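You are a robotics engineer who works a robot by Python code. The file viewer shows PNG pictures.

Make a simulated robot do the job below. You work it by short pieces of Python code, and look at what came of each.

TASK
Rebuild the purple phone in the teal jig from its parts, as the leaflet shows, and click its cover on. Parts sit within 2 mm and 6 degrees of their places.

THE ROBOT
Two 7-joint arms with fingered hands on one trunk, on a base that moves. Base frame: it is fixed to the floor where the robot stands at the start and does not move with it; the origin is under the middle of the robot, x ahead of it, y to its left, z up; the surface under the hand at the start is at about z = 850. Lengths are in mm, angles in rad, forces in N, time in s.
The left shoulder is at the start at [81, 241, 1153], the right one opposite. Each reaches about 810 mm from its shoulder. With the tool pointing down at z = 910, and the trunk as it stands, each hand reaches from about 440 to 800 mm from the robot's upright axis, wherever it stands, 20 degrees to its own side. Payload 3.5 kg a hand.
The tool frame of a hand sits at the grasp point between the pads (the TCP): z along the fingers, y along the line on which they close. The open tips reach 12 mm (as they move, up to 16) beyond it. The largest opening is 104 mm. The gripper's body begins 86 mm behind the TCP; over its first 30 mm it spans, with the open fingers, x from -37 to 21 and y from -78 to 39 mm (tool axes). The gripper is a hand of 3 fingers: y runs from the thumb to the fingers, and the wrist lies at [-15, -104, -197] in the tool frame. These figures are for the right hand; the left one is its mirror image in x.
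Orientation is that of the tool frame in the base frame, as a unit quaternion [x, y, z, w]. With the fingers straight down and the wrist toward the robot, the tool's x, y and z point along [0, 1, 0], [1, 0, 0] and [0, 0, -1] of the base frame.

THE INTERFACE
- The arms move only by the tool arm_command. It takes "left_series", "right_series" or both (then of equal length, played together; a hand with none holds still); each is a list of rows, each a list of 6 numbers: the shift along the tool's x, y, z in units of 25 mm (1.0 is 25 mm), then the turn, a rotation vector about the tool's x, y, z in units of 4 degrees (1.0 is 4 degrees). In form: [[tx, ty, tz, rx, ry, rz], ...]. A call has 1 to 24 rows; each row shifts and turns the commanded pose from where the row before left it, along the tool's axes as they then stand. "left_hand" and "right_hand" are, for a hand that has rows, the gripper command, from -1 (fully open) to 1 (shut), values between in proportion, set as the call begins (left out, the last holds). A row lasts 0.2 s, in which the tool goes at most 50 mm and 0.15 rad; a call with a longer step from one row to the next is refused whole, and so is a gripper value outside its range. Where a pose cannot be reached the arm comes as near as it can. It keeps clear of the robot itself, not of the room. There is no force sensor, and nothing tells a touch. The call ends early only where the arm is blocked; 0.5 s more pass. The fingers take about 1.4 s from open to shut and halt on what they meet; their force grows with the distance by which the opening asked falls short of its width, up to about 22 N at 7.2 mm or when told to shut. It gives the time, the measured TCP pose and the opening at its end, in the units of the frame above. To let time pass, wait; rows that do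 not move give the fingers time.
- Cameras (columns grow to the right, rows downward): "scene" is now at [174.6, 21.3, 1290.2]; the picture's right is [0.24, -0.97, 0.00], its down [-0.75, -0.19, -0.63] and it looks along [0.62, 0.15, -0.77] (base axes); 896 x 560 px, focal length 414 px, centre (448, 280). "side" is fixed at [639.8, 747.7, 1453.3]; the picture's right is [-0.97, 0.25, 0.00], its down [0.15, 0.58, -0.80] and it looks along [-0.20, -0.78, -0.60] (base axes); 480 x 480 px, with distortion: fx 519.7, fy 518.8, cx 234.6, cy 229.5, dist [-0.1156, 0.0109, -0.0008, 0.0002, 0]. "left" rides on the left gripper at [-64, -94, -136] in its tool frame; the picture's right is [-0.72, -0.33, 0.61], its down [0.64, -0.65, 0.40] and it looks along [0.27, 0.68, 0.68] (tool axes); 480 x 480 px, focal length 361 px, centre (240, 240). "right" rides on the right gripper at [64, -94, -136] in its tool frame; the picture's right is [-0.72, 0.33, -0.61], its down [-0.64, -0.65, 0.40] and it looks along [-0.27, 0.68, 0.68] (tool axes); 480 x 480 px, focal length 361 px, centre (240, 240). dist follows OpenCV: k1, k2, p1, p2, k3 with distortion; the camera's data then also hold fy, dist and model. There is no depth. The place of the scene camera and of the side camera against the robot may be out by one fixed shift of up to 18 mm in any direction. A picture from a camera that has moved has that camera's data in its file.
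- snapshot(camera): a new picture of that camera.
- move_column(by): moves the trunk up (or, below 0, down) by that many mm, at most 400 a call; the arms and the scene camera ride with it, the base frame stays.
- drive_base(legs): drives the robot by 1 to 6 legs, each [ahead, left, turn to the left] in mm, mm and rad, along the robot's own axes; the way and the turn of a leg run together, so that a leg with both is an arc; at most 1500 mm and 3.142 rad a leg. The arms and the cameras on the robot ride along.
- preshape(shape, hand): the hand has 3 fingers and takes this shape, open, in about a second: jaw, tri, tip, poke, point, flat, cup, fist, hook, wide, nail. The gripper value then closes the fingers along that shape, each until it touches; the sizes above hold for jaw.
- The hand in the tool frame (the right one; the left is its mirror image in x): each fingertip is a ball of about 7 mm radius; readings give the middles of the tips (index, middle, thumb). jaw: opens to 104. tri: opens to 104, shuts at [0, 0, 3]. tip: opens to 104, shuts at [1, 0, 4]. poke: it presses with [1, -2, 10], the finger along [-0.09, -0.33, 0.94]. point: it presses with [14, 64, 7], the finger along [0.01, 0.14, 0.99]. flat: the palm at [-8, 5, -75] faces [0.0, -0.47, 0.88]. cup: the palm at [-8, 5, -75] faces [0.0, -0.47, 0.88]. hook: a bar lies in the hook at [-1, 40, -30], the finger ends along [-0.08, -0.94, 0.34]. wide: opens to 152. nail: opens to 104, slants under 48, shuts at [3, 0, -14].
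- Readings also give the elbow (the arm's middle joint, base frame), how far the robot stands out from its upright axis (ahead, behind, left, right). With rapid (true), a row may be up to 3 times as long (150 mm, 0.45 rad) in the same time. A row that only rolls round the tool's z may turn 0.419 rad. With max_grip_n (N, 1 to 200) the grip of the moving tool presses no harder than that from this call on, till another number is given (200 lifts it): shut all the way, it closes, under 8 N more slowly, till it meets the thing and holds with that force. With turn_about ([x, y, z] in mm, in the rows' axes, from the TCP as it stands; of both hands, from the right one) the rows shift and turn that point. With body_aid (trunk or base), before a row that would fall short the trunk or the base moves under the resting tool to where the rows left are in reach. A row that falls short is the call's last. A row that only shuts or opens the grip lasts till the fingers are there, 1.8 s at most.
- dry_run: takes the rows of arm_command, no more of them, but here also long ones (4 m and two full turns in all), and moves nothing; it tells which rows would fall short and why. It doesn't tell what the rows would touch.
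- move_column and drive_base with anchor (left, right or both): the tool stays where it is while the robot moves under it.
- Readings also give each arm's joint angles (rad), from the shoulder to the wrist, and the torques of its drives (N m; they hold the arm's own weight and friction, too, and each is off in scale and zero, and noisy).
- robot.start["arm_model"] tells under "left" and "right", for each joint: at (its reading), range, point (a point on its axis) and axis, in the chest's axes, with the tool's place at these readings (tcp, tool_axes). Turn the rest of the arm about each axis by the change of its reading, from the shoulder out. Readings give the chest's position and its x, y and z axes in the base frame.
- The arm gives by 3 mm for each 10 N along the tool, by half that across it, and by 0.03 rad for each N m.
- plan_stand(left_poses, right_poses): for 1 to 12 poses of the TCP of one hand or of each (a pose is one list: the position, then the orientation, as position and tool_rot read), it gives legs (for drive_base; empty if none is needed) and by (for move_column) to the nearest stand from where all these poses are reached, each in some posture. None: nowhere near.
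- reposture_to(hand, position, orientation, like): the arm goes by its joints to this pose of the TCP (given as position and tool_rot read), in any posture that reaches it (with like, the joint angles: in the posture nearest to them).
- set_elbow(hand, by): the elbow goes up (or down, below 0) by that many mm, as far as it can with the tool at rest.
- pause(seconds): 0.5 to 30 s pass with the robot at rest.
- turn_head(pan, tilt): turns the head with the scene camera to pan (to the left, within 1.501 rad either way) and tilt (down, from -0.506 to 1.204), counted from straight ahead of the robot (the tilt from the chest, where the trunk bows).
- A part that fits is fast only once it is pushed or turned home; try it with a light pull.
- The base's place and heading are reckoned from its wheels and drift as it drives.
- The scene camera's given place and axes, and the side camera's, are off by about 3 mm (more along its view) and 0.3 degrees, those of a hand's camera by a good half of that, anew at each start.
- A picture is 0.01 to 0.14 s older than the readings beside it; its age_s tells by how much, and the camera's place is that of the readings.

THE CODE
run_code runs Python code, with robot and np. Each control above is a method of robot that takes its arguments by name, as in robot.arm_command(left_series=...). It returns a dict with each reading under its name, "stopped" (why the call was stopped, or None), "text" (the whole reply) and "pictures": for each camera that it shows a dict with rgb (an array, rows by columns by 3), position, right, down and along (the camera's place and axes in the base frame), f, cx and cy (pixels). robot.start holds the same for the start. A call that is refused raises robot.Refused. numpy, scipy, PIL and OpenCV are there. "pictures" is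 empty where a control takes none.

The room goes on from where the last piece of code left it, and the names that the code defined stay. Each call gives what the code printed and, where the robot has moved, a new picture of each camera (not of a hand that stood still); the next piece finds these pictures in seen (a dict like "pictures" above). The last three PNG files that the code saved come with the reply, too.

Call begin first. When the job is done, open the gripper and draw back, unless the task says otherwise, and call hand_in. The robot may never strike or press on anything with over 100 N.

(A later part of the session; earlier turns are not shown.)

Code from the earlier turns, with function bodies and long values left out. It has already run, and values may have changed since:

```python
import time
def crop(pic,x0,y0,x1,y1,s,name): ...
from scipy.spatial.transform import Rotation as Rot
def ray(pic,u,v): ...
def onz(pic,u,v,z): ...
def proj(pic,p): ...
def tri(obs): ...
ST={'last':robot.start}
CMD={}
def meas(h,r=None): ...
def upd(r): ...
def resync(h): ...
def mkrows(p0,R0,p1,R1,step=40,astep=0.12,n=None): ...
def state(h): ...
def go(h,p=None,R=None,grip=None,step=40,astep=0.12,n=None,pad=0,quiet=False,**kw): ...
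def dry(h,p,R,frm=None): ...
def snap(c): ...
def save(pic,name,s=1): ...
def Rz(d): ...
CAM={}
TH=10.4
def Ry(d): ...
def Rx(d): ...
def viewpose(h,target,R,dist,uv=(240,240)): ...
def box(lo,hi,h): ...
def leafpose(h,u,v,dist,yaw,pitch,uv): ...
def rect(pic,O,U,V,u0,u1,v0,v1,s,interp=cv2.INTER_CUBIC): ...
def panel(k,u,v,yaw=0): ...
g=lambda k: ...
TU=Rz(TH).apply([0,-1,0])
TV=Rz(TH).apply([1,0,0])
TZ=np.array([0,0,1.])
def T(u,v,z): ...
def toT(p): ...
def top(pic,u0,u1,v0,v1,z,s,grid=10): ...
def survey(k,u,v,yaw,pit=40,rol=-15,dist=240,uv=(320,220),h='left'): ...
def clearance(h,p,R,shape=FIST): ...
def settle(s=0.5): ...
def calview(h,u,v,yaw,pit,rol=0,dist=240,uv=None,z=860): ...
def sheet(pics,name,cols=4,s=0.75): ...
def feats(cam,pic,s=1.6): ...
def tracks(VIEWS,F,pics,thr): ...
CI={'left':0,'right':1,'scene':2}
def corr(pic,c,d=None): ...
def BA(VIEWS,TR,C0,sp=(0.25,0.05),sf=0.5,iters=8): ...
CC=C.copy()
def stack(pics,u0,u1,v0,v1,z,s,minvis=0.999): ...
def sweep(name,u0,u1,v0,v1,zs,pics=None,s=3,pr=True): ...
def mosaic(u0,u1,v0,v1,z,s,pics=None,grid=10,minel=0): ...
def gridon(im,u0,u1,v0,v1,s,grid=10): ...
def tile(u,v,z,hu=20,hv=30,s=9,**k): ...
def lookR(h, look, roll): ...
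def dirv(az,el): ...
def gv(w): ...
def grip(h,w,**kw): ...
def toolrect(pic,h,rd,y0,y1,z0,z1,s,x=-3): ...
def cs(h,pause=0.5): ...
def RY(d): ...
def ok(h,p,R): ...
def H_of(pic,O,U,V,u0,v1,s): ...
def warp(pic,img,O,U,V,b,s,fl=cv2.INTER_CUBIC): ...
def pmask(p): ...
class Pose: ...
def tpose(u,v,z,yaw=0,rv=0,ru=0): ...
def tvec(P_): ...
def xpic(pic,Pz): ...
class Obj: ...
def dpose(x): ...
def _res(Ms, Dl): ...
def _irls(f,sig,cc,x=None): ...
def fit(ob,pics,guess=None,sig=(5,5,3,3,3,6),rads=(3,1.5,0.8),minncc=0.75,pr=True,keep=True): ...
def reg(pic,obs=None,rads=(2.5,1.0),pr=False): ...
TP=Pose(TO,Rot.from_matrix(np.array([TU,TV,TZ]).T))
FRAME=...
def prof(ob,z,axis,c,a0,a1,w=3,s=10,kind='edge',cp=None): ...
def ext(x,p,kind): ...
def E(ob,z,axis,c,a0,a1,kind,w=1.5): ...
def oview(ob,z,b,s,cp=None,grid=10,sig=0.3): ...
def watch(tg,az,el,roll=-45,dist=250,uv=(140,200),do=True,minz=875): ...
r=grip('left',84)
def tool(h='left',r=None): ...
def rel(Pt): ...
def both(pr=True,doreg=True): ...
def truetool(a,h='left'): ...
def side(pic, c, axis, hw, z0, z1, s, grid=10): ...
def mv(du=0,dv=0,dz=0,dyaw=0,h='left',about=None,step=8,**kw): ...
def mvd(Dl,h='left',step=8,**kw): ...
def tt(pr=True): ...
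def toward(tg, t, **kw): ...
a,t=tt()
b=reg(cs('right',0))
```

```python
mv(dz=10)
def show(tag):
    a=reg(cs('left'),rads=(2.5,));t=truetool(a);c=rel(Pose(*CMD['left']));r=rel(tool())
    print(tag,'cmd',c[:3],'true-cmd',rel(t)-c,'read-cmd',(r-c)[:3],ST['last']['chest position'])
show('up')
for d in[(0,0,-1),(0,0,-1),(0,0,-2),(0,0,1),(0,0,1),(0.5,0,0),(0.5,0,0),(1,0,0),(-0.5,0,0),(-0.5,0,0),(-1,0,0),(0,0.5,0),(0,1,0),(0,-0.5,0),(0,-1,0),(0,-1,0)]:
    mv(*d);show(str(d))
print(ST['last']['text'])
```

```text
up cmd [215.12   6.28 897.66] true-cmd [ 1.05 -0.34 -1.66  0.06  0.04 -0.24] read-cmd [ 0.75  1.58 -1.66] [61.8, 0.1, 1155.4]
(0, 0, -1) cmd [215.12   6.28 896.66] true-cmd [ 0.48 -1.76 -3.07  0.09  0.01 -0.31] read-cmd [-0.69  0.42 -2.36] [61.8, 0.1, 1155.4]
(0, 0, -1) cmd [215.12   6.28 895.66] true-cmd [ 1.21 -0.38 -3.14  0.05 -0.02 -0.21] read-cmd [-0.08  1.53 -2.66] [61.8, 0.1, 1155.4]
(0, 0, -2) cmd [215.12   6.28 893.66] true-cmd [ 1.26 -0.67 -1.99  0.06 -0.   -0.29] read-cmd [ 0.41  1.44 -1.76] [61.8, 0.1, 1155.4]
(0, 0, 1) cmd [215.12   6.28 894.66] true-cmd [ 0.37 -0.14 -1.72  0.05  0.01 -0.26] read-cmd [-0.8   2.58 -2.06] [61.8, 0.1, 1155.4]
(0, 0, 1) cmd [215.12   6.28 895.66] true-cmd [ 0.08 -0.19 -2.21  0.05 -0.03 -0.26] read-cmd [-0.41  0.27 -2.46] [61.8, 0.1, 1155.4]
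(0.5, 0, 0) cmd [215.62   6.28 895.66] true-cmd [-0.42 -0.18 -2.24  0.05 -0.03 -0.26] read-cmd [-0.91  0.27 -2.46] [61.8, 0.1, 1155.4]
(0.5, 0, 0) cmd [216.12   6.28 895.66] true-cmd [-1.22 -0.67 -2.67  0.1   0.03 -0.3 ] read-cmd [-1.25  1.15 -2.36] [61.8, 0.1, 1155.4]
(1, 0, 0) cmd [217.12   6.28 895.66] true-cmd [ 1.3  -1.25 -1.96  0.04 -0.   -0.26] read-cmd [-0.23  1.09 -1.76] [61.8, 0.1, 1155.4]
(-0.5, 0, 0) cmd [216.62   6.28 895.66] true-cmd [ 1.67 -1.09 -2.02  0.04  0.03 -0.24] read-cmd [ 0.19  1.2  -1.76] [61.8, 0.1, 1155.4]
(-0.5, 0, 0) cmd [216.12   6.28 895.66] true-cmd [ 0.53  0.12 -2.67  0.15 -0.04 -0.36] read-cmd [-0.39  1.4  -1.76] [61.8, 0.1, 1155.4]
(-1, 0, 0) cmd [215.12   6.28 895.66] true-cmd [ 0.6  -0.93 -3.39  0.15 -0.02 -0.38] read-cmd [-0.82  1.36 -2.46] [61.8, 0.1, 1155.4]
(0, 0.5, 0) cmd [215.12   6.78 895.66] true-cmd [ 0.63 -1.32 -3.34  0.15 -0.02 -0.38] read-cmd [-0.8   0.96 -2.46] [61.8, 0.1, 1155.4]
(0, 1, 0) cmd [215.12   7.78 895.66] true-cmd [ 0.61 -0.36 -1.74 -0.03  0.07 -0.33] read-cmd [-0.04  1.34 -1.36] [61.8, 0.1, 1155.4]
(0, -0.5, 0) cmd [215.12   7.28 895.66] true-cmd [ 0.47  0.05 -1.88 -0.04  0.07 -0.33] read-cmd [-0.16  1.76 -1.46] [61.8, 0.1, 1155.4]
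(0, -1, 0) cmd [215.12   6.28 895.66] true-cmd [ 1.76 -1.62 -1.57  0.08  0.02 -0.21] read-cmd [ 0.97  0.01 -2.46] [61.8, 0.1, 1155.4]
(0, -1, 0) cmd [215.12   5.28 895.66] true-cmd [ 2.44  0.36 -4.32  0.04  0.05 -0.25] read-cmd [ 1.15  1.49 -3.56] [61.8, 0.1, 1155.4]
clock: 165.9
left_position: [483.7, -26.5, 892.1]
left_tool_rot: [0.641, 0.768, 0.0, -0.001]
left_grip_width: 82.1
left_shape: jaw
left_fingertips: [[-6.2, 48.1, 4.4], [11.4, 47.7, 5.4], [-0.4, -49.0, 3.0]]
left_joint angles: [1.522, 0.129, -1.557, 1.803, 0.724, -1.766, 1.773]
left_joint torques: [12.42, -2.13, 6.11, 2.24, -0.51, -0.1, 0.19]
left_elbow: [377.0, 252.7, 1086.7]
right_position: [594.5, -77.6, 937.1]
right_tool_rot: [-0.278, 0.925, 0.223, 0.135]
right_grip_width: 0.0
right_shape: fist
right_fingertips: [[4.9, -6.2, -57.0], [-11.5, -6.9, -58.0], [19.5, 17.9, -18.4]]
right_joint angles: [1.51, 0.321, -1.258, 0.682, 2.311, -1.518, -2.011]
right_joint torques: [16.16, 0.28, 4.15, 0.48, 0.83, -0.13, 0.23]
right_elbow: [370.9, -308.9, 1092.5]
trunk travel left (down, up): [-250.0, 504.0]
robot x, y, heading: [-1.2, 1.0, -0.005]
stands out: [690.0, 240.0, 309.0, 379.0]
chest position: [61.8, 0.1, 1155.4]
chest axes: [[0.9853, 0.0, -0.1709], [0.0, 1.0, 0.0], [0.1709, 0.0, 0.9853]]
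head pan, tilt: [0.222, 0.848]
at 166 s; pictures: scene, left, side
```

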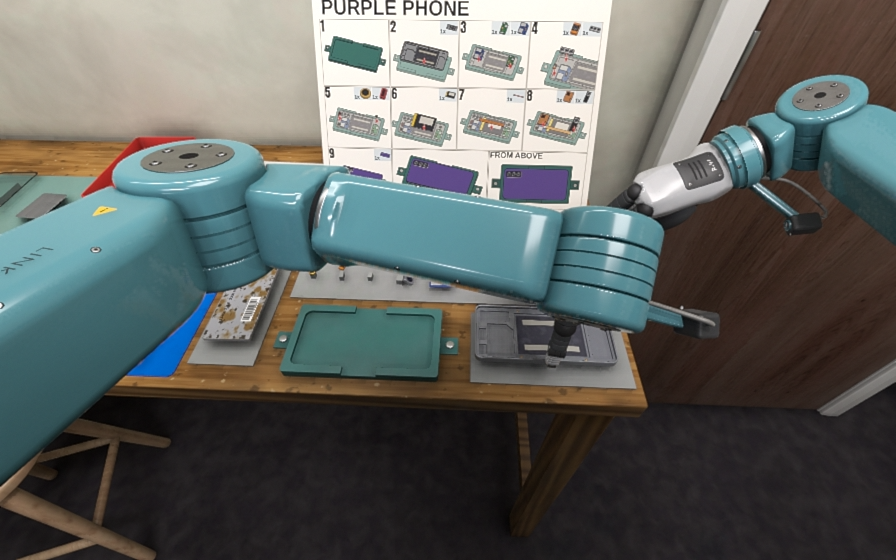

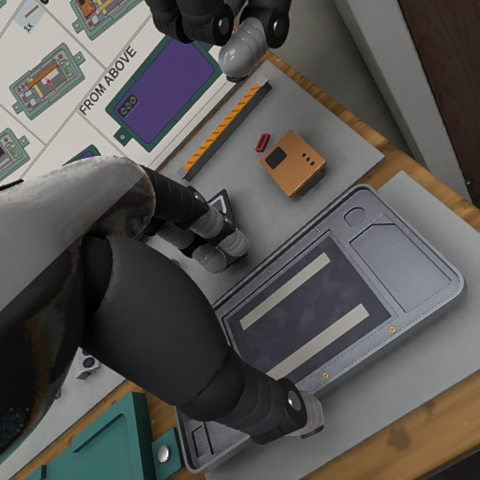

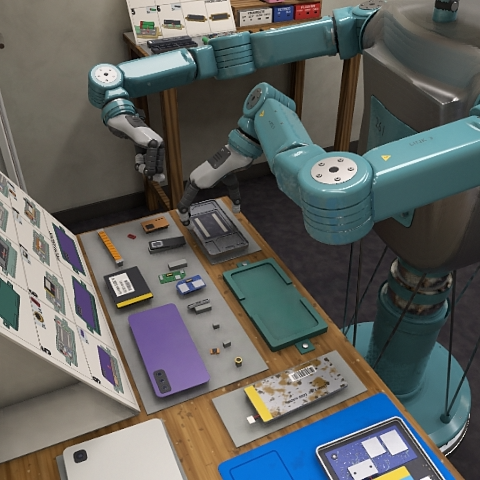

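```python
_match=Obj.match
def _m2(s,q,rad,cache,minncc):
    cs_=s.__dict__.setdefault('_c',[])
    for p,c in cs_:
        if np.linalg.norm(p-q['position'])<30: return _match(s,q,rad,c,minncc)
    cs_.append((q['position'].copy(),{}));del cs_[:-6]
    return _match(s,q,rad,cs_[-1][1],minncc)
Obj.match=_m2
def show(tag,pause=0.5):
    a=reg(cs('left',pause),rads=(2.5,));t=truetool(a);c=rel(Pose(*CMD['left']));r=rel(tool())
    print(tag,'cmd',c[:3],'true-cmd',rel(t)-c,'read-cmd',(r-c)[:3],ST['last']['left_joint angles'])
t0=time.time()
show('now');mv();show('zero');mv(pad=5);show('zero6');show('wait',3)
for i in range(3):
    mv(dz=10);mv(dz=-10);show('updown')
for i in range(3):
    mv(dz=3,n=3);mv(dz=-3,n=12);show('updown slow')
for i in range(8):
    mv(du=0.4,n=4);show('creep u')
print(time.time()-t0)
```

```text
now cmd [215.12   5.28 895.66] true-cmd [ 2.47  0.46 -4.32  0.04  0.05 -0.25] read-cmd [ 1.17  1.59 -3.56] [1.522, 0.129, -1.557, 1.803, 0.724, -1.766, 1.773]
zero cmd [215.12   5.28 895.66] true-cmd [ 2.44  0.5  -4.33  0.04  0.05 -0.25] read-cmd [ 1.17  1.59 -3.56] [1.522, 0.129, -1.557, 1.803, 0.724, -1.766, 1.773]
zero6 cmd [215.12   5.28 895.66] true-cmd [ 2.45  0.48 -4.32  0.04  0.05 -0.25] read-cmd [ 1.17  1.59 -3.56] [1.522, 0.129, -1.557, 1.803, 0.724, -1.766, 1.773]
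wait cmd [215.12   5.28 895.66] true-cmd [ 2.45  0.5  -4.32  0.04  0.05 -0.25] read-cmd [ 1.17  1.59 -3.56] [1.522, 0.129, -1.557, 1.803, 0.724, -1.766, 1.773]
updown cmd [215.12   5.28 895.66] true-cmd [ 1.44  0.26 -1.97  0.16 -0.03 -0.31] read-cmd [ 0.97  1.01 -1.46] [1.518, 0.129, -1.552, 1.803, 0.723, -1.772, 1.77]
updown cmd [215.12   5.28 895.66] true-cmd [-0.29 -0.55 -2.74  0.16 -0.04 -0.31] read-cmd [-0.81  0.22 -2.26] [1.515, 0.127, -1.546, 1.805, 0.719, -1.775, 1.768]
updown cmd [215.12   5.28 895.66] true-cmd [ 0.16 -0.91 -2.12  0.17  0.02 -0.24] read-cmd [-0.92  0.14 -1.56] [1.511, 0.127, -1.545, 1.805, 0.716, -1.778, 1.765]
updown slow cmd [215.12   5.28 895.66] true-cmd [-1.27  0.54 -0.54  0.1   0.08 -0.32] read-cmd [-1.62  0.78 -0.76] [1.527, 0.129, -1.555, 1.805, 0.73, -1.77, 1.775]
updown slow cmd [215.12   5.28 895.66] true-cmd [ 2.2  -1.22  0.94  0.12  0.02 -0.17] read-cmd [0.38 0.61 0.24] [1.527, 0.127, -1.553, 1.803, 0.731, -1.77, 1.773]
updown slow cmd [215.12   5.28 895.66] true-cmd [ 1.46 -0.97 -0.31  0.12  0.02 -0.17] read-cmd [-0.38  0.86 -1.06] [1.527, 0.127, -1.552, 1.805, 0.73, -1.772, 1.772]
creep u cmd [215.52   5.28 895.66] true-cmd [ 1.08 -0.99 -0.31  0.12  0.03 -0.17] read-cmd [-0.78  0.86 -1.06] [1.527, 0.127, -1.552, 1.805, 0.73, -1.772, 1.772]
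creep u cmd [215.92   5.28 895.66] true-cmd [ 0.68 -0.99 -0.29  0.12  0.02 -0.17] read-cmd [-1.18  0.86 -1.06] [1.527, 0.127, -1.552, 1.805, 0.73, -1.772, 1.772]
creep u cmd [216.32   5.28 895.66] true-cmd [ 1.26  0.35 -1.02  0.18 -0.02 -0.37] read-cmd [-0.32  1.64 -0.26] [1.527, 0.124, -1.552, 1.799, 0.73, -1.772, 1.772]
creep u cmd [216.72   5.28 895.66] true-cmd [ 0.84  0.37 -1.04  0.18 -0.02 -0.37] read-cmd [-0.72  1.64 -0.26] [1.527, 0.124, -1.552, 1.799, 0.73, -1.772, 1.772]
creep u cmd [217.12   5.28 895.66] true-cmd [ 1.23 -0.92  2.13  0.11 -0.02 -0.22] read-cmd [0.17 0.39 0.14] [1.527, 0.12, -1.552, 1.796, 0.73, -1.77, 1.77]
creep u cmd [217.52   5.28 895.66] true-cmd [ 0.67 -0.93  2.11  0.11 -0.02 -0.22] read-cmd [-0.33  0.4   0.14] [1.527, 0.12, -1.552, 1.796, 0.73, -1.77, 1.77]
creep u cmd [217.92   5.28 895.66] true-cmd [ 0.41 -0.85  2.13  0.12 -0.02 -0.22] read-cmd [-0.63  0.39  0.14] [1.527, 0.12, -1.552, 1.796, 0.73, -1.77, 1.77]
creep u cmd [218.32   5.28 895.66] true-cmd [ 0.34 -1.61 -1.73  0.13  0.03 -0.33] read-cmd [-0.77  0.14 -0.36] [1.527, 0.119, -1.552, 1.796, 0.73, -1.772, 1.772]
67.21917843818665
at 201 s; pictures: scene, left, side
```

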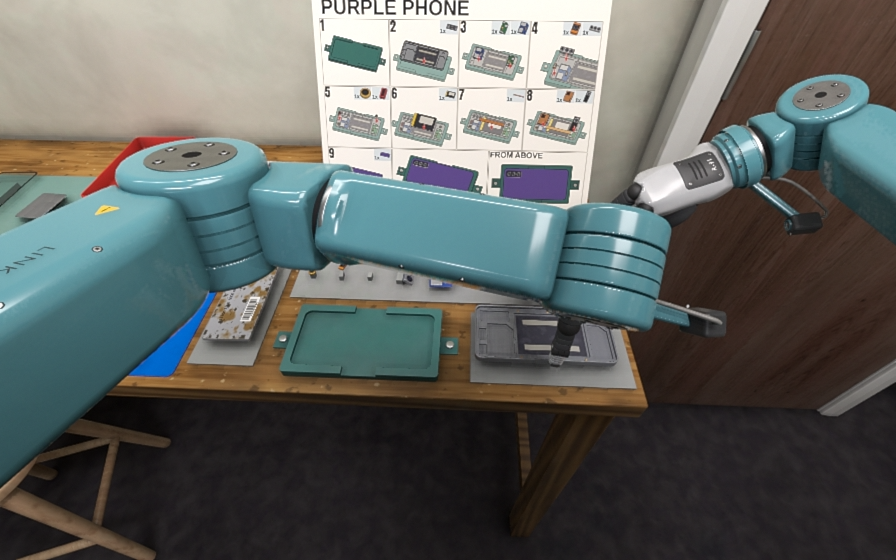

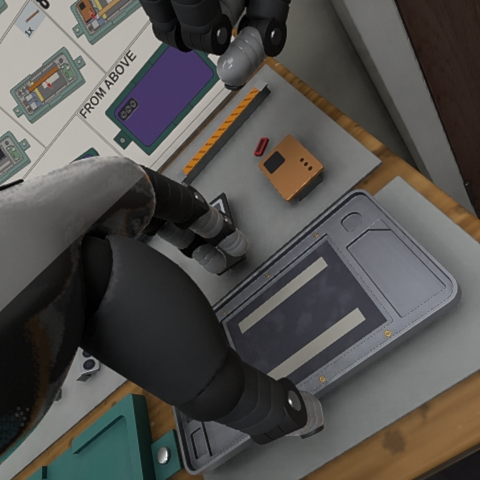

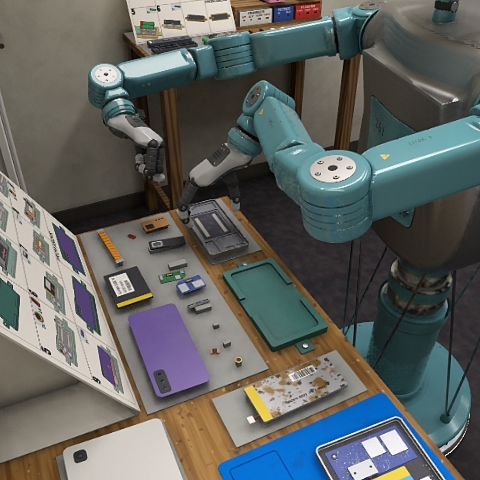

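```python
def campose(p):
    M=np.array([p['right'],p['down'],p['along']]).T;return Pose(p['position'],Rot.from_matrix(M))
rows=[]
for i in range(6):
    mv(du=1.5*(-1)**i);settle();p=snap('left');c=tool().inv()*campose(p);rows.append(np.r_[c.p,np.degrees(c.R.as_rotvec())])
print(np.array(rows))
CT={}
for h,sg in(('left',-1),('right',1)):
    p={'position':np.array([sg*64,-94,-136.]),'right':CAM[h][1][:,0],'down':CAM[h][1][:,1],'along':CAM[h][1][:,2],'f':361}
    if h=='left':
        M=Rot.from_rotvec(np.radians(np.array(rows)[:,3:].mean(0))).as_matrix();p.update(right=M[:,0],down=M[:,1],along=M[:,2])
    CT[h]=campose(corr(p,CC[CI[h]]))
def truetool(a,h='left'): return campose(a)*CT[h].inv()
show('now')
for i in range(2):
    mv(dz=10);mv(dz=-10);show('updown')
for i in range(4):
    mv(du=-0.4);show('creep u')
for i in range(3):
    mv(du=0.4);show('creep u')
for i in range(3):
    mv(dv=0.4);show('creep v')
for i in range(3):
    mv(dz=-0.5);show('creep z')
```

```text
[[ -63.11  -93.42 -137.38  -38.85  -48.03 -134.24]
 [ -61.76  -92.46 -136.48  -38.78  -47.98 -134.35]
 [ -61.29  -94.51 -136.67  -38.77  -47.96 -134.39]
 [ -63.27  -93.66 -136.38  -38.86  -47.84 -134.4 ]
 [ -64.18  -92.6  -135.48  -38.85  -47.9  -134.39]
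 [ -63.98  -93.68 -136.18  -38.85  -47.89 -134.37]]
now cmd [218.32   5.28 895.66] true-cmd [-0.01 -0.36 -0.02  0.13 -0.   -0.25] read-cmd [-0.12  0.32 -0.46] [1.525, 0.117, -1.55, 1.794, 0.728, -1.773, 1.77]
updown cmd [218.32   5.28 895.66] true-cmd [-0.79  0.04 -0.55  0.12 -0.03 -0.25] read-cmd [-0.87  0.15 -0.36] [1.52, 0.119, -1.546, 1.794, 0.723, -1.775, 1.766]
updown cmd [218.32   5.28 895.66] true-cmd [-0.13 -0.29 -0.01  0.12 -0.01 -0.25] read-cmd [-0.51 -0.11  0.44] [1.517, 0.117, -1.541, 1.794, 0.721, -1.778, 1.763]
creep u cmd [217.92   5.28 895.66] true-cmd [ 0.24 -0.28 -0.    0.13 -0.   -0.25] read-cmd [-0.21 -0.1   0.44] [1.517, 0.117, -1.541, 1.794, 0.721, -1.778, 1.763]
creep u cmd [217.52   5.28 895.66] true-cmd [-0.48 -0.29 -0.02  0.13 -0.02 -0.26] read-cmd [-0.76  0.28  0.04] [1.517, 0.12, -1.541, 1.798, 0.721, -1.778, 1.763]
creep u cmd [217.12   5.28 895.66] true-cmd [ 0.01 -0.32  0.02  0.12 -0.02 -0.25] read-cmd [-0.26  0.26  0.14] [1.517, 0.12, -1.541, 1.798, 0.721, -1.778, 1.763]
creep u cmd [216.72   5.28 895.66] true-cmd [ 0.42 -0.33  0.02  0.12 -0.02 -0.25] read-cmd [0.14 0.26 0.14] [1.517, 0.12, -1.541, 1.798, 0.721, -1.778, 1.763]
creep u cmd [217.12   5.28 895.66] true-cmd [-0.01 -0.3   0.02  0.12 -0.02 -0.25] read-cmd [-0.26  0.26  0.14] [1.517, 0.12, -1.541, 1.798, 0.721, -1.778, 1.763]
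creep u cmd [217.52   5.28 895.66] true-cmd [-0.4  -0.32  0.    0.12 -0.02 -0.25] read-cmd [-0.66  0.26  0.14] [1.517, 0.12, -1.541, 1.798, 0.721, -1.778, 1.763]
creep u cmd [217.92   5.28 895.66] true-cmd [-0.8  -0.31  0.02  0.12 -0.02 -0.25] read-cmd [-1.06  0.26  0.14] [1.517, 0.12, -1.541, 1.798, 0.721, -1.778, 1.763]
creep v cmd [217.92   5.68 895.66] true-cmd [-0.34 -0.12  0.13  0.12  0.05 -0.3 ] read-cmd [-0.7   0.71  0.64] [1.517, 0.119, -1.541, 1.794, 0.719, -1.777, 1.761]
creep v cmd [217.92   6.08 895.66] true-cmd [-0.37 -0.49  0.18  0.13  0.06 -0.31] read-cmd [-0.78  0.43  0.64] [1.517, 0.119, -1.541, 1.794, 0.719, -1.778, 1.761]
creep v cmd [217.92   6.48 895.66] true-cmd [-0.36  0.12  0.03  0.13  0.08 -0.23] read-cmd [ 0.61  0.38 -0.36] [1.517, 0.12, -1.541, 1.791, 0.719, -1.775, 1.759]
creep z cmd [217.92   6.48 895.16] true-cmd [-0.47  0.21 -0.6   0.12  0.01 -0.26] read-cmd [-0.8   2.68 -0.76] [1.515, 0.12, -1.543, 1.791, 0.717, -1.773, 1.759]
creep z cmd [217.92   6.48 894.66] true-cmd [-0.47  0.19 -0.05  0.11 -0.   -0.26] read-cmd [-0.8   2.68 -0.26] [1.515, 0.12, -1.541, 1.791, 0.717, -1.773, 1.759]
creep z cmd [217.92   6.48 894.16] true-cmd [-0.45  0.19  0.43  0.11  0.01 -0.25] read-cmd [-0.8   2.68  0.24] [1.515, 0.12, -1.541, 1.791, 0.717, -1.773, 1.759]
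at 222 s; pictures: scene, side
```

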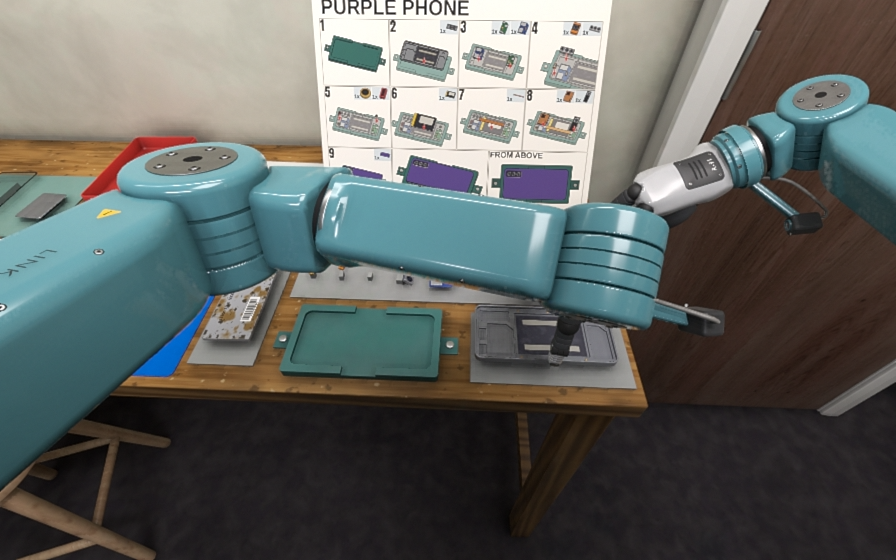

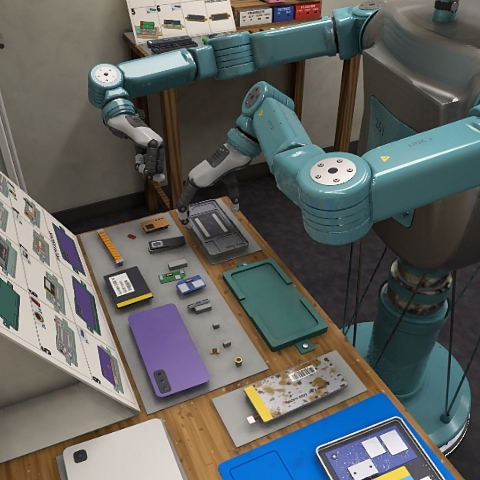

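```python
print('earlier',rel(truetool(a)))
grip('left',85)
a,t=tt()
toward(Pose(T(215.7,6.0,884),RY(-0.15)),t)
a,t=tt()
b=reg(cs('right',0))
print(ST['last']['left_fingertips'])
save(np.vstack([side(b,(215.7,7),'v',75,850,900,8),side(b,(221.7,7),'v',75,850,900,8)]),'a.png')
```

```text
earlier [214.93   6.42 884.74  -0.03   0.01  -0.11]
true [217.46   6.64 894.63  -0.04  -0.02  -0.12] read [217.12   9.16 894.4 ] cmd [217.92   6.48 894.16] w 85.8
true [215.5    5.87 883.13  -0.53   0.04   0.41] read [215.75   6.66 883.8 ] cmd [216.16   5.84 883.53] w 85.8
[[-6.1, 50.3, 3.6], [11.0, 50.1, 3.9], [0.2, -50.0, 3.6]]
at 225 s; pictures: scene, left, side, a.png
```

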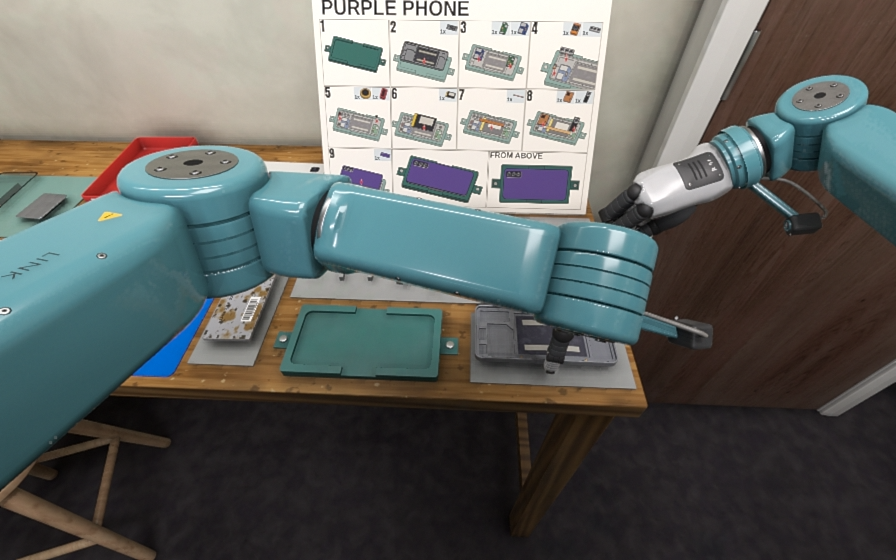

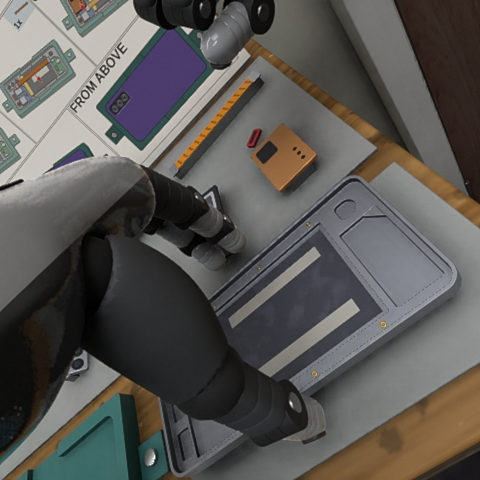

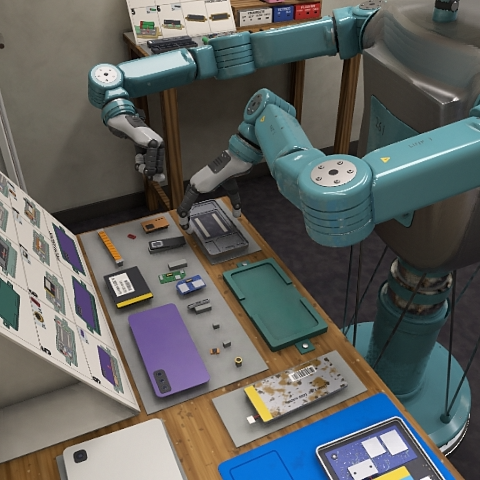

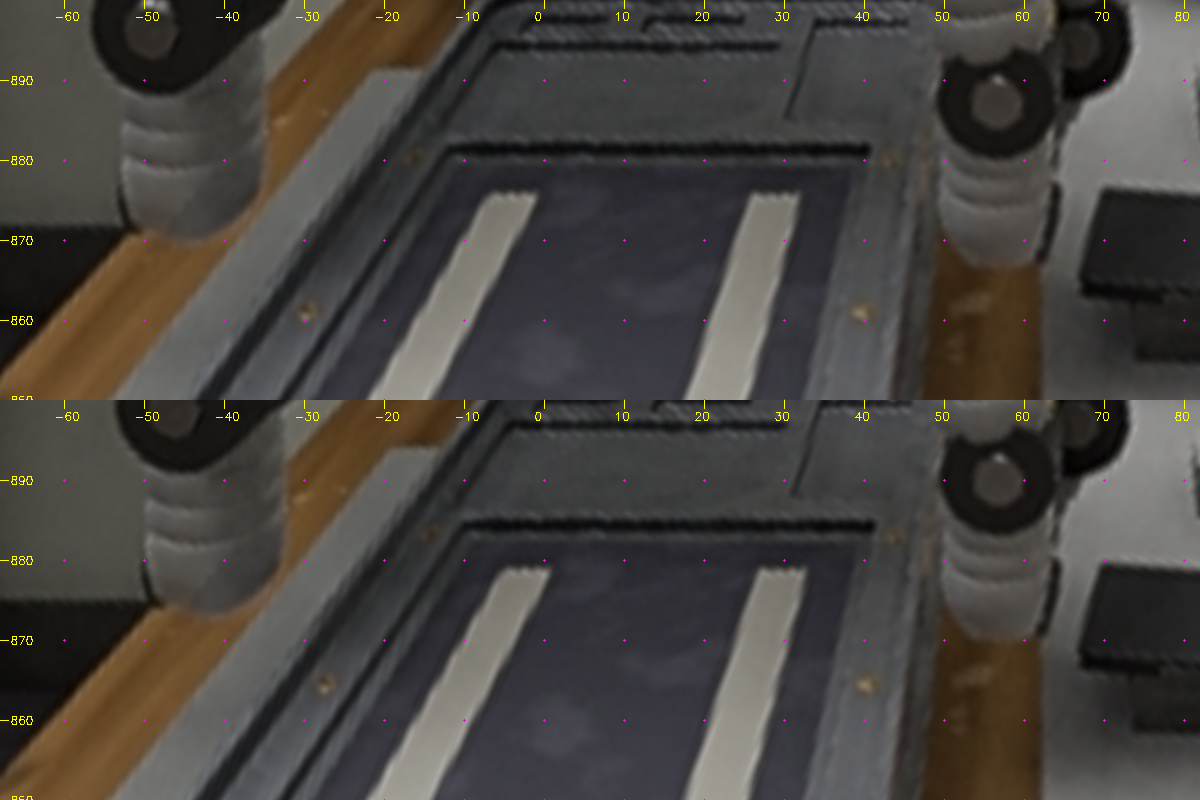

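```python
mv(dz=-13,dv=-0.2,step=5)
a,t=tt()
b=reg(cs('right',0));i1=side(b,(218,7),'v',75,850,900,8)
r=grip('left',0,max_grip_n=10);settle()
a,t=tt();print(ST['last']['left_fingertips'])
b=reg(cs('right',0));i2=side(b,(218,7),'v',75,850,900,8)
fit(FRAME,[a,b])
save(np.vstack([i1,i2]),'a.png')
```

```text
true [216.4    5.54 870.72  -0.55   0.02   0.39] read [216.88   7.27 871.1 ] cmd [216.16   5.64 870.53] w 85.8
true [216.35   5.58 870.53  -0.55   0.04   0.41] read [216.79   7.39 870.9 ] cmd [216.16   5.64 870.53] w 73.4
[[-5.2, 42.8, 4.4], [10.9, 42.7, 4.2], [0.2, -44.6, 3.0]]
frame u 214.18 v 6.54 z 859.83 yaw -0.10 rotV -0.04 rotU -0.10 | n [462, 497] inl 862 med 0.06 sd [0.03 0.02 0.02 0.07 0.03 0.04]
at 228 s; pictures: scene, left, side, a.png
```

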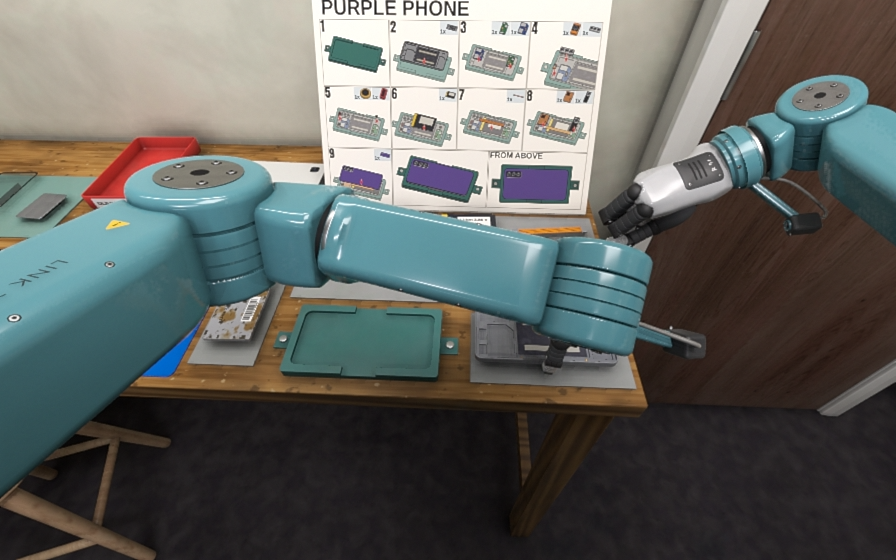

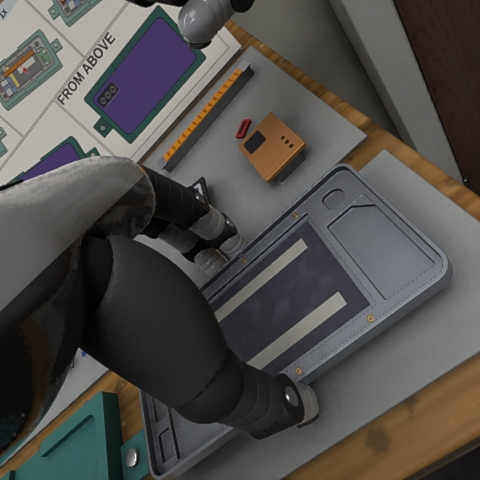

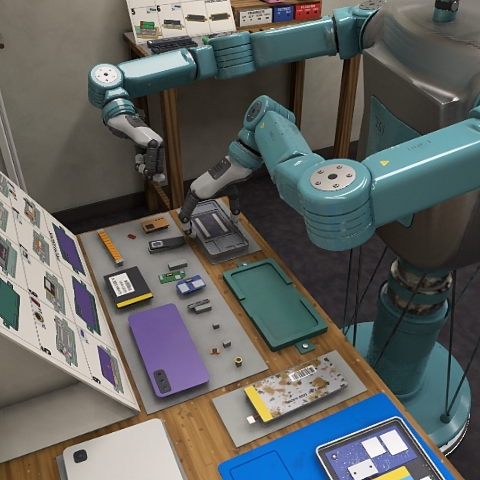

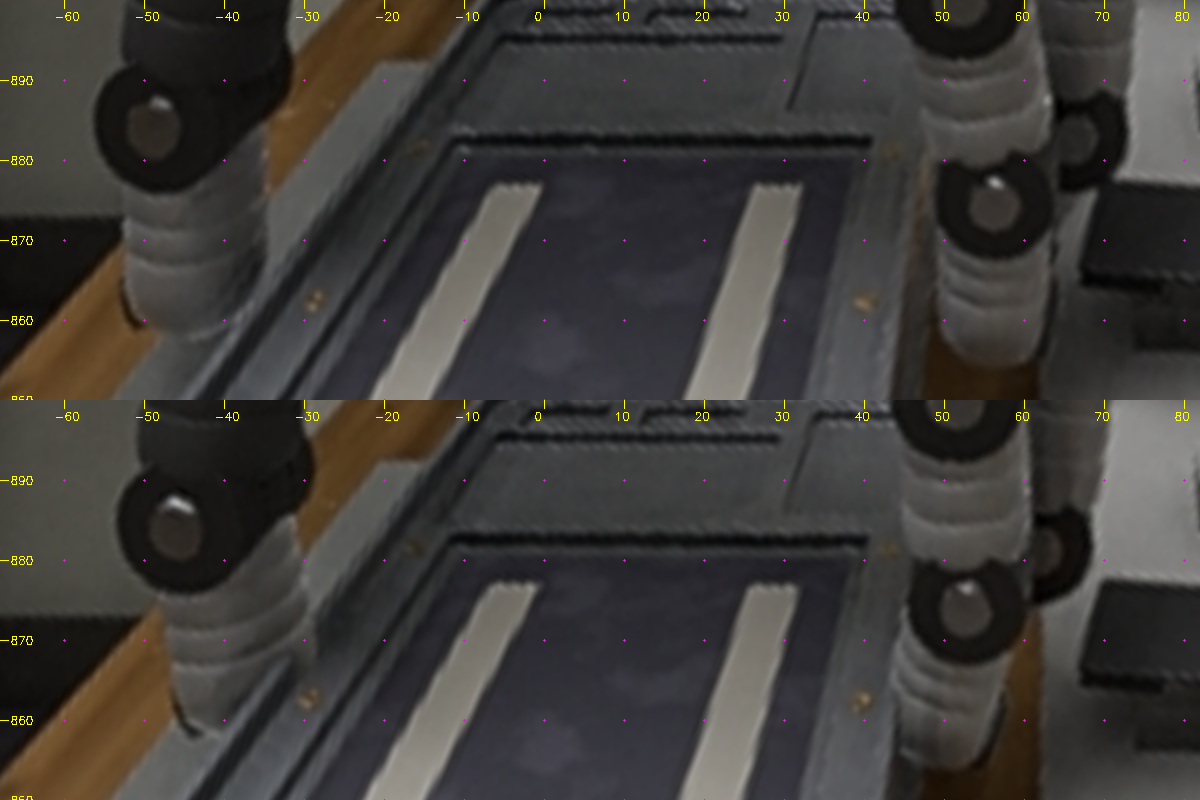

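```python
HOLD=truetool(a).inv()*FRAME.pose
mv(dz=22,step=6)
a,t=tt();fit(FRAME,[a],guess=t*HOLD)
HOLD=t.inv()*FRAME.pose
JT=tpose(-1.38,-5.1,856.6,-0.07)
def above(Pz,dz): return Pose(Pz.p+[0,0,dz],Pz.R)
toward(above(JT,24)*HOLD.inv(),t,step=25)
for az in(90,75,60):
  for roll in(-90,-60): watch(T(0,-5,865),az,25,roll,dist=280,uv=(120,180),do=False)
a,t=tt();fit(FRAME,[a],guess=t*HOLD)
```

```text
true [216.31   5.81 892.29  -0.52   0.02   0.4 ] read [215.82   5.94 891.9 ] cmd [216.16   5.64 892.53] w 73.4
frame u 214.24 v 6.90 z 881.31 yaw -0.08 rotV -1.17 rotU 0.00 | n [446] inl 425 med 0.04 sd [0.05 0.11 0.15 0.13 0.13 0.1 ]
watch 90 25 -90 [ 48.77  72.41 975.66] clear 139 927 ok
watch 90 25 -60 [ 69.64 101.88 930.91] clear 130 921 row 6: the arm is stretched; short by 36.0 mm and 0.035 rad; the last pose is in reach with the trunk moved by -50.0 mm; with body_aid the robot look
watch 75 25 -90 [ 67.14  57.14 975.66] clear 142 928 ok
watch 75 25 -60 [ 94.93  80.21 930.91] clear 135 921 ok
watch 60 25 -90 [ 80.94  37.65 975.66] clear 146 928 ok
watch 60 25 -60 [113.75  52.74 930.91] clear 139 921 ok
true [ -0.48  -4.87 891.98  -0.35   1.3    0.47] read [ -0.25  -5.24 892.  ] cmd [  0.76  -6.36 891.78] w 72.6
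frame u -2.72 v -4.02 z 881.07 yaw 0.66 rotV -0.70 rotU 0.13 | n [449] inl 434 med 0.04 sd [0.06 0.11 0.14 0.13 0.13 0.1 ]
at 232 s; pictures: scene, left, side
```

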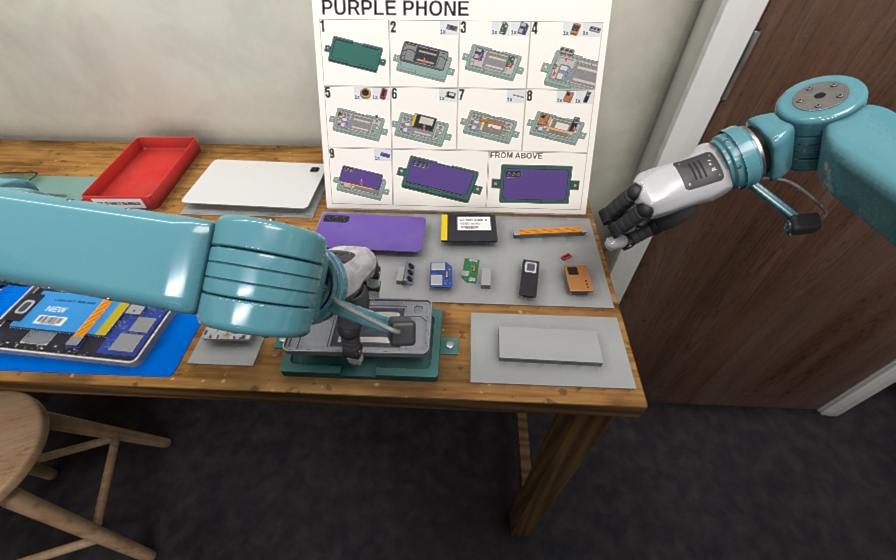

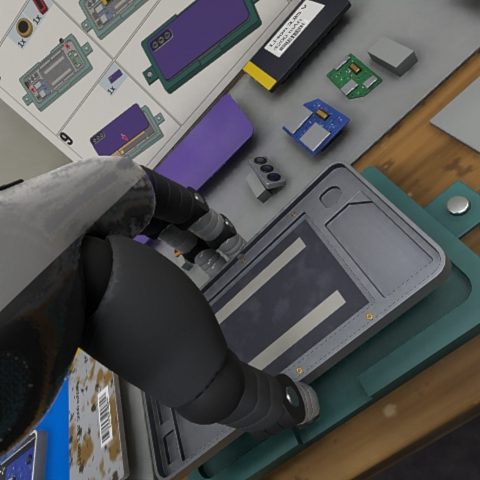

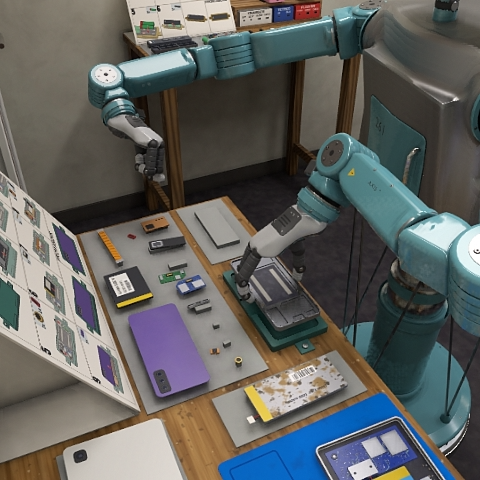

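```python
watch(T(0,-5,865),72,25,-75,dist=280,uv=(120,180))
HOLD=t.inv()*FRAME.pose
def look(ob,held=True,pr=True,**kw):
    global HOLD,a,b,t
    a,b=both(pr=False);t=truetool(a)
    f=fit(ob,[a,b],guess=t*HOLD if held else None,pr=pr,**kw)
    if held and f is not None: HOLD=t.inv()*ob.pose
    if pr:print('   tool',rel(t),'cmd',rel(Pose(*CMD['left']))[:3],'w',ST['last']['left_grip_width'])
    return f
look(FRAME)
toward(above(JT,8)*HOLD.inv(),t)
look(FRAME)
save(np.vstack([top(a,-100,100,-60,50,872,6),top(b,-100,100,-60,50,872,6)]),'a.png')
```

```text
frame u -3.03 v -4.41 z 881.76 yaw -0.22 rotV 0.72 rotU 0.04 | n [451, 622] inl 1011 med 0.07 sd [0.04 0.02 0.03 0.07 0.03 0.03]
   tool [ -0.46  -4.88 891.93  -0.34   1.31   0.47] cmd [  0.76  -6.36 891.78] w 72.1
frame u -1.28 v -4.68 z 863.75 yaw 0.06 rotV 0.35 rotU 0.62 | n [443, 646] inl 1027 med 0.06 sd [0.04 0.02 0.03 0.07 0.03 0.03]
   tool [  1.05  -5.09 874.29  -0.34   0.82   0.51] cmd [  2.28  -7.04 874.65] w 74.6
at 236 s; pictures: scene, right, left, side, a.png
```

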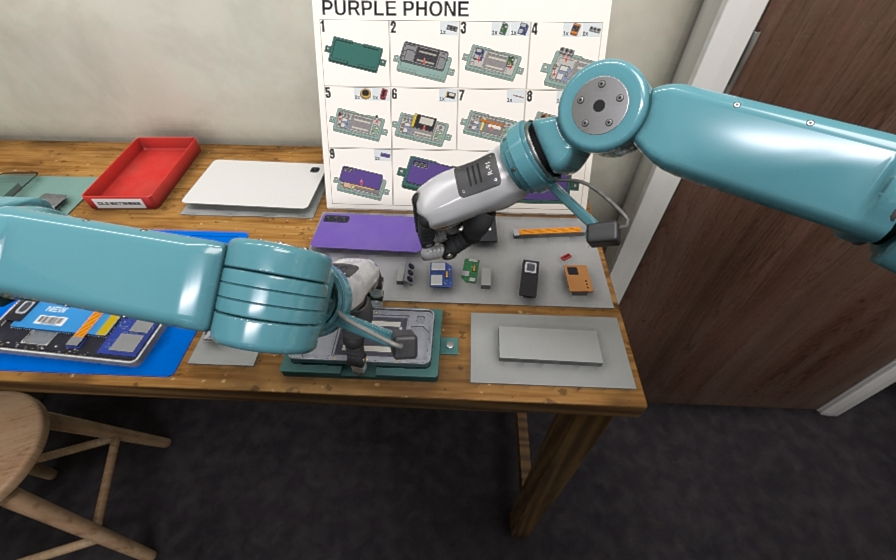

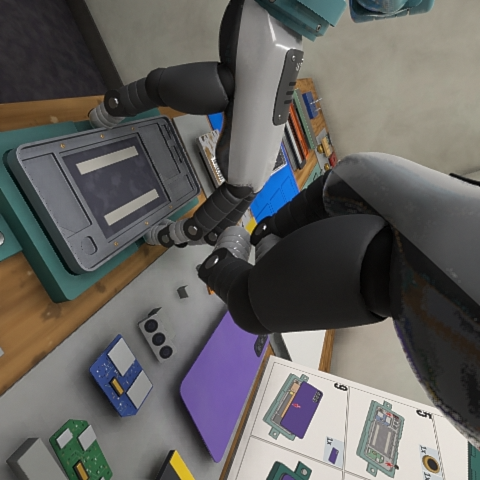

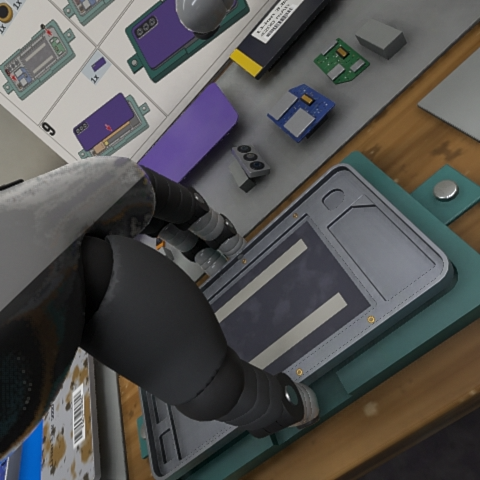

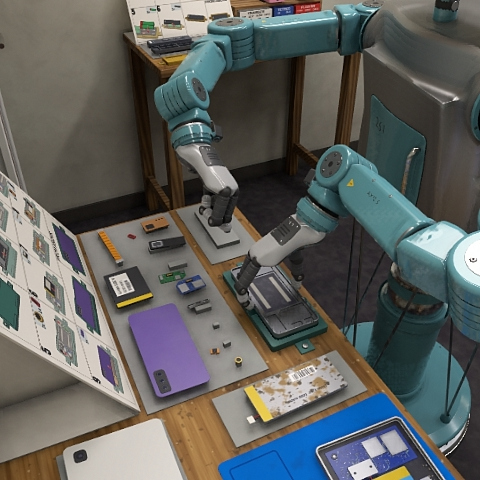

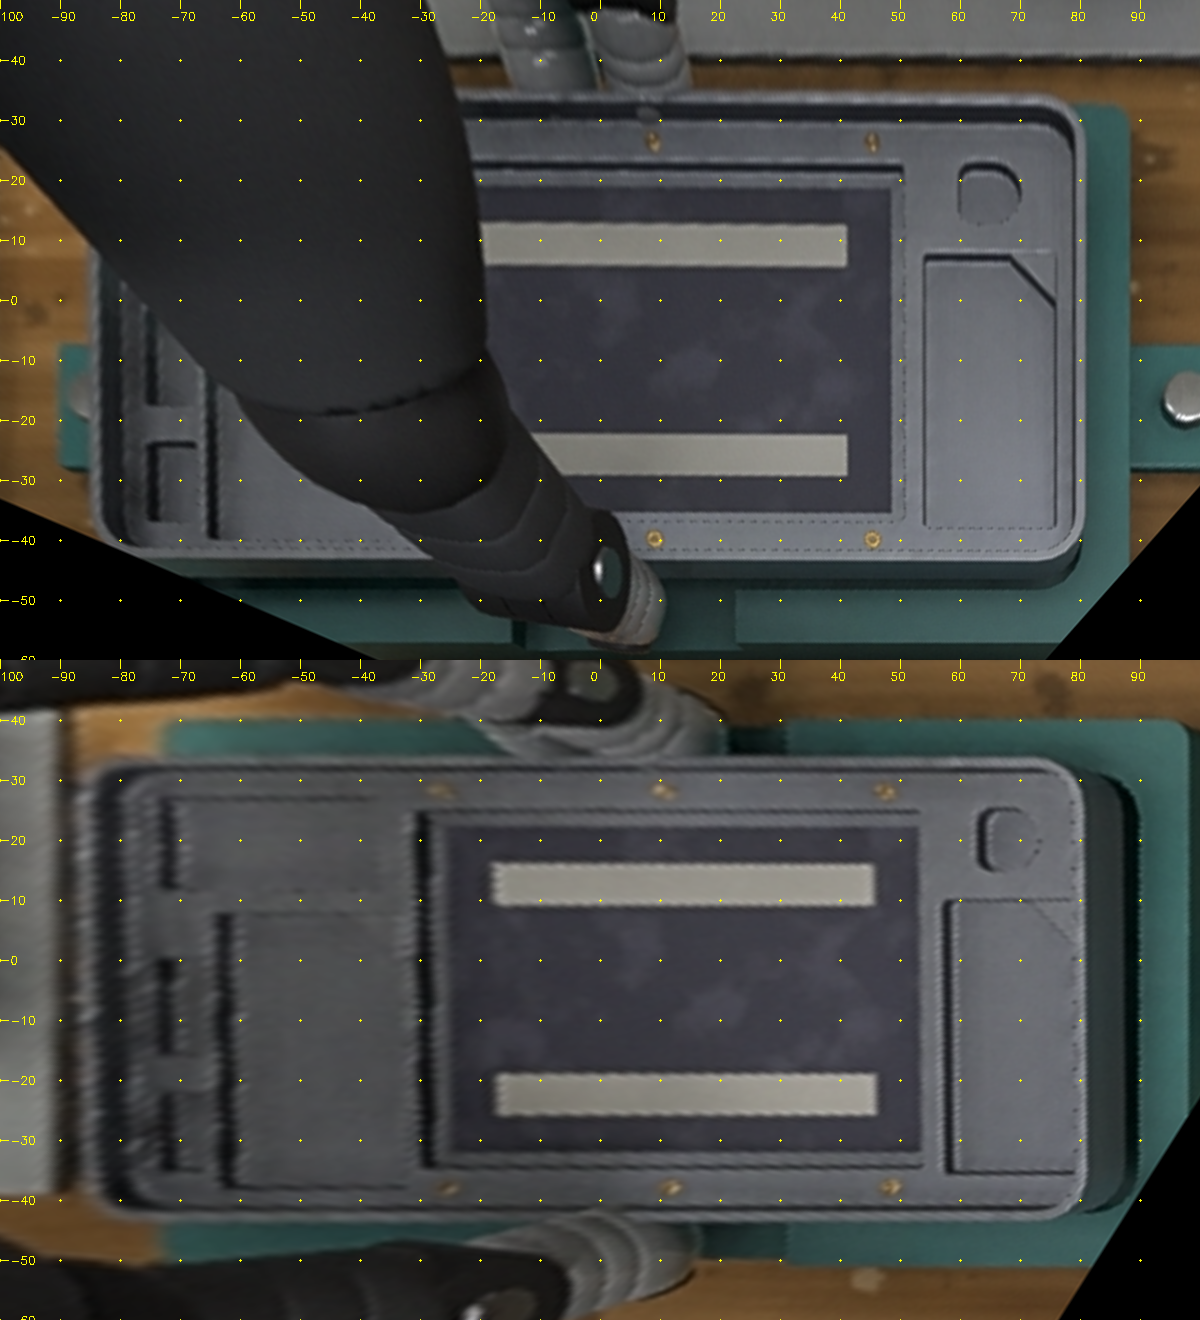

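```python
fit(FRAME,[a],keep=False);fit(FRAME,[b],keep=False)
mv(du=-0.1,dv=-0.45,dz=-4.5,n=1)
look(FRAME)
```

```text
frame u -1.41 v -4.30 z 863.27 yaw 0.09 rotV 0.55 rotU 0.79 | n [444] inl 429 med 0.04 sd [0.05 0.1  0.14 0.14 0.14 0.1 ]
frame u -1.49 v -4.69 z 863.58 yaw 0.05 rotV 0.42 rotU 0.70 | n [645] inl 606 med 0.06 sd [0.21 0.02 0.17 0.1  0.05 0.04]
frame u -1.33 v -5.33 z 859.42 yaw 0.45 rotV 1.17 rotU 0.29 | n [442, 648] inl 1031 med 0.06 sd [0.04 0.02 0.03 0.08 0.03 0.03]
   tool [  1.03  -6.15 870.13  -0.34   0.81   0.49] cmd [  2.18  -7.49 870.15] w 75.2
at 237 s; pictures: scene, left, side
```

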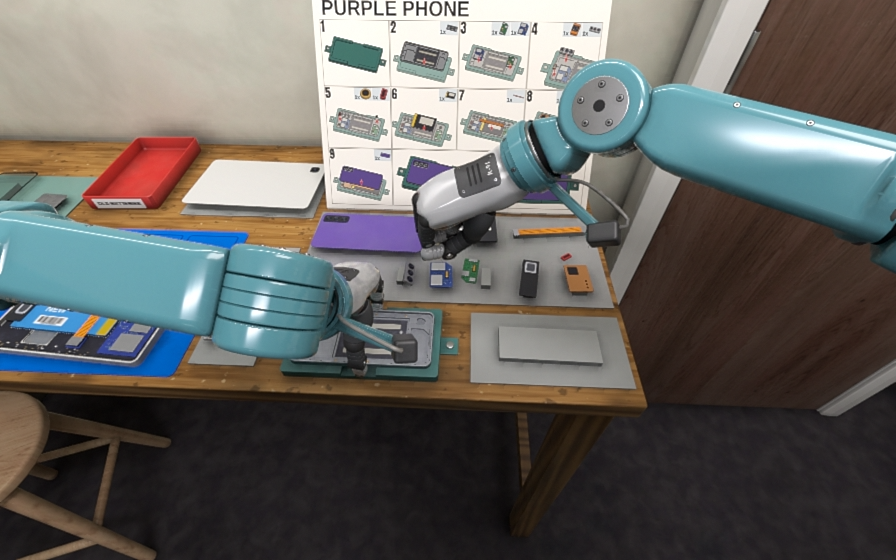

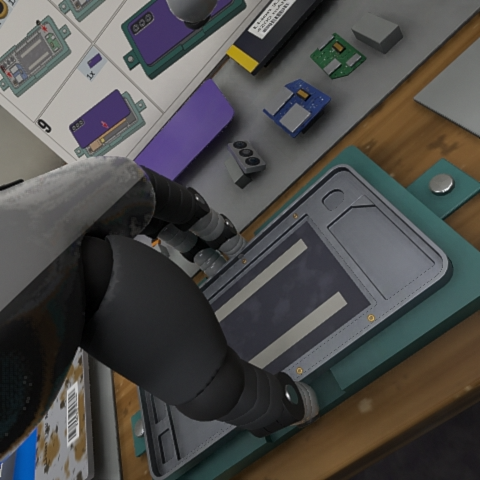

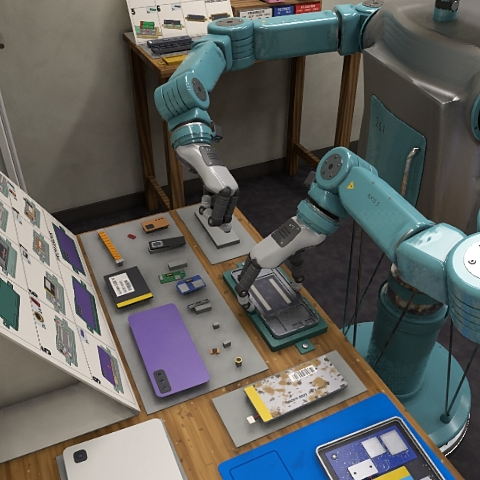

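```python
mv(dv=0.7,dz=-0.5,dyaw=-0.8,n=1)
look(FRAME)
```

```text
frame u -1.32 v -4.73 z 859.15 yaw -0.10 rotV 0.84 rotU 0.02 | n [442, 651] inl 1037 med 0.06 sd [0.03 0.02 0.03 0.07 0.03 0.03]
   tool [  1.03  -5.45 869.87  -0.87   0.33   0.5 ] cmd [  2.18  -6.79 869.65] w 75.2
at 238 s; pictures: scene, side
```

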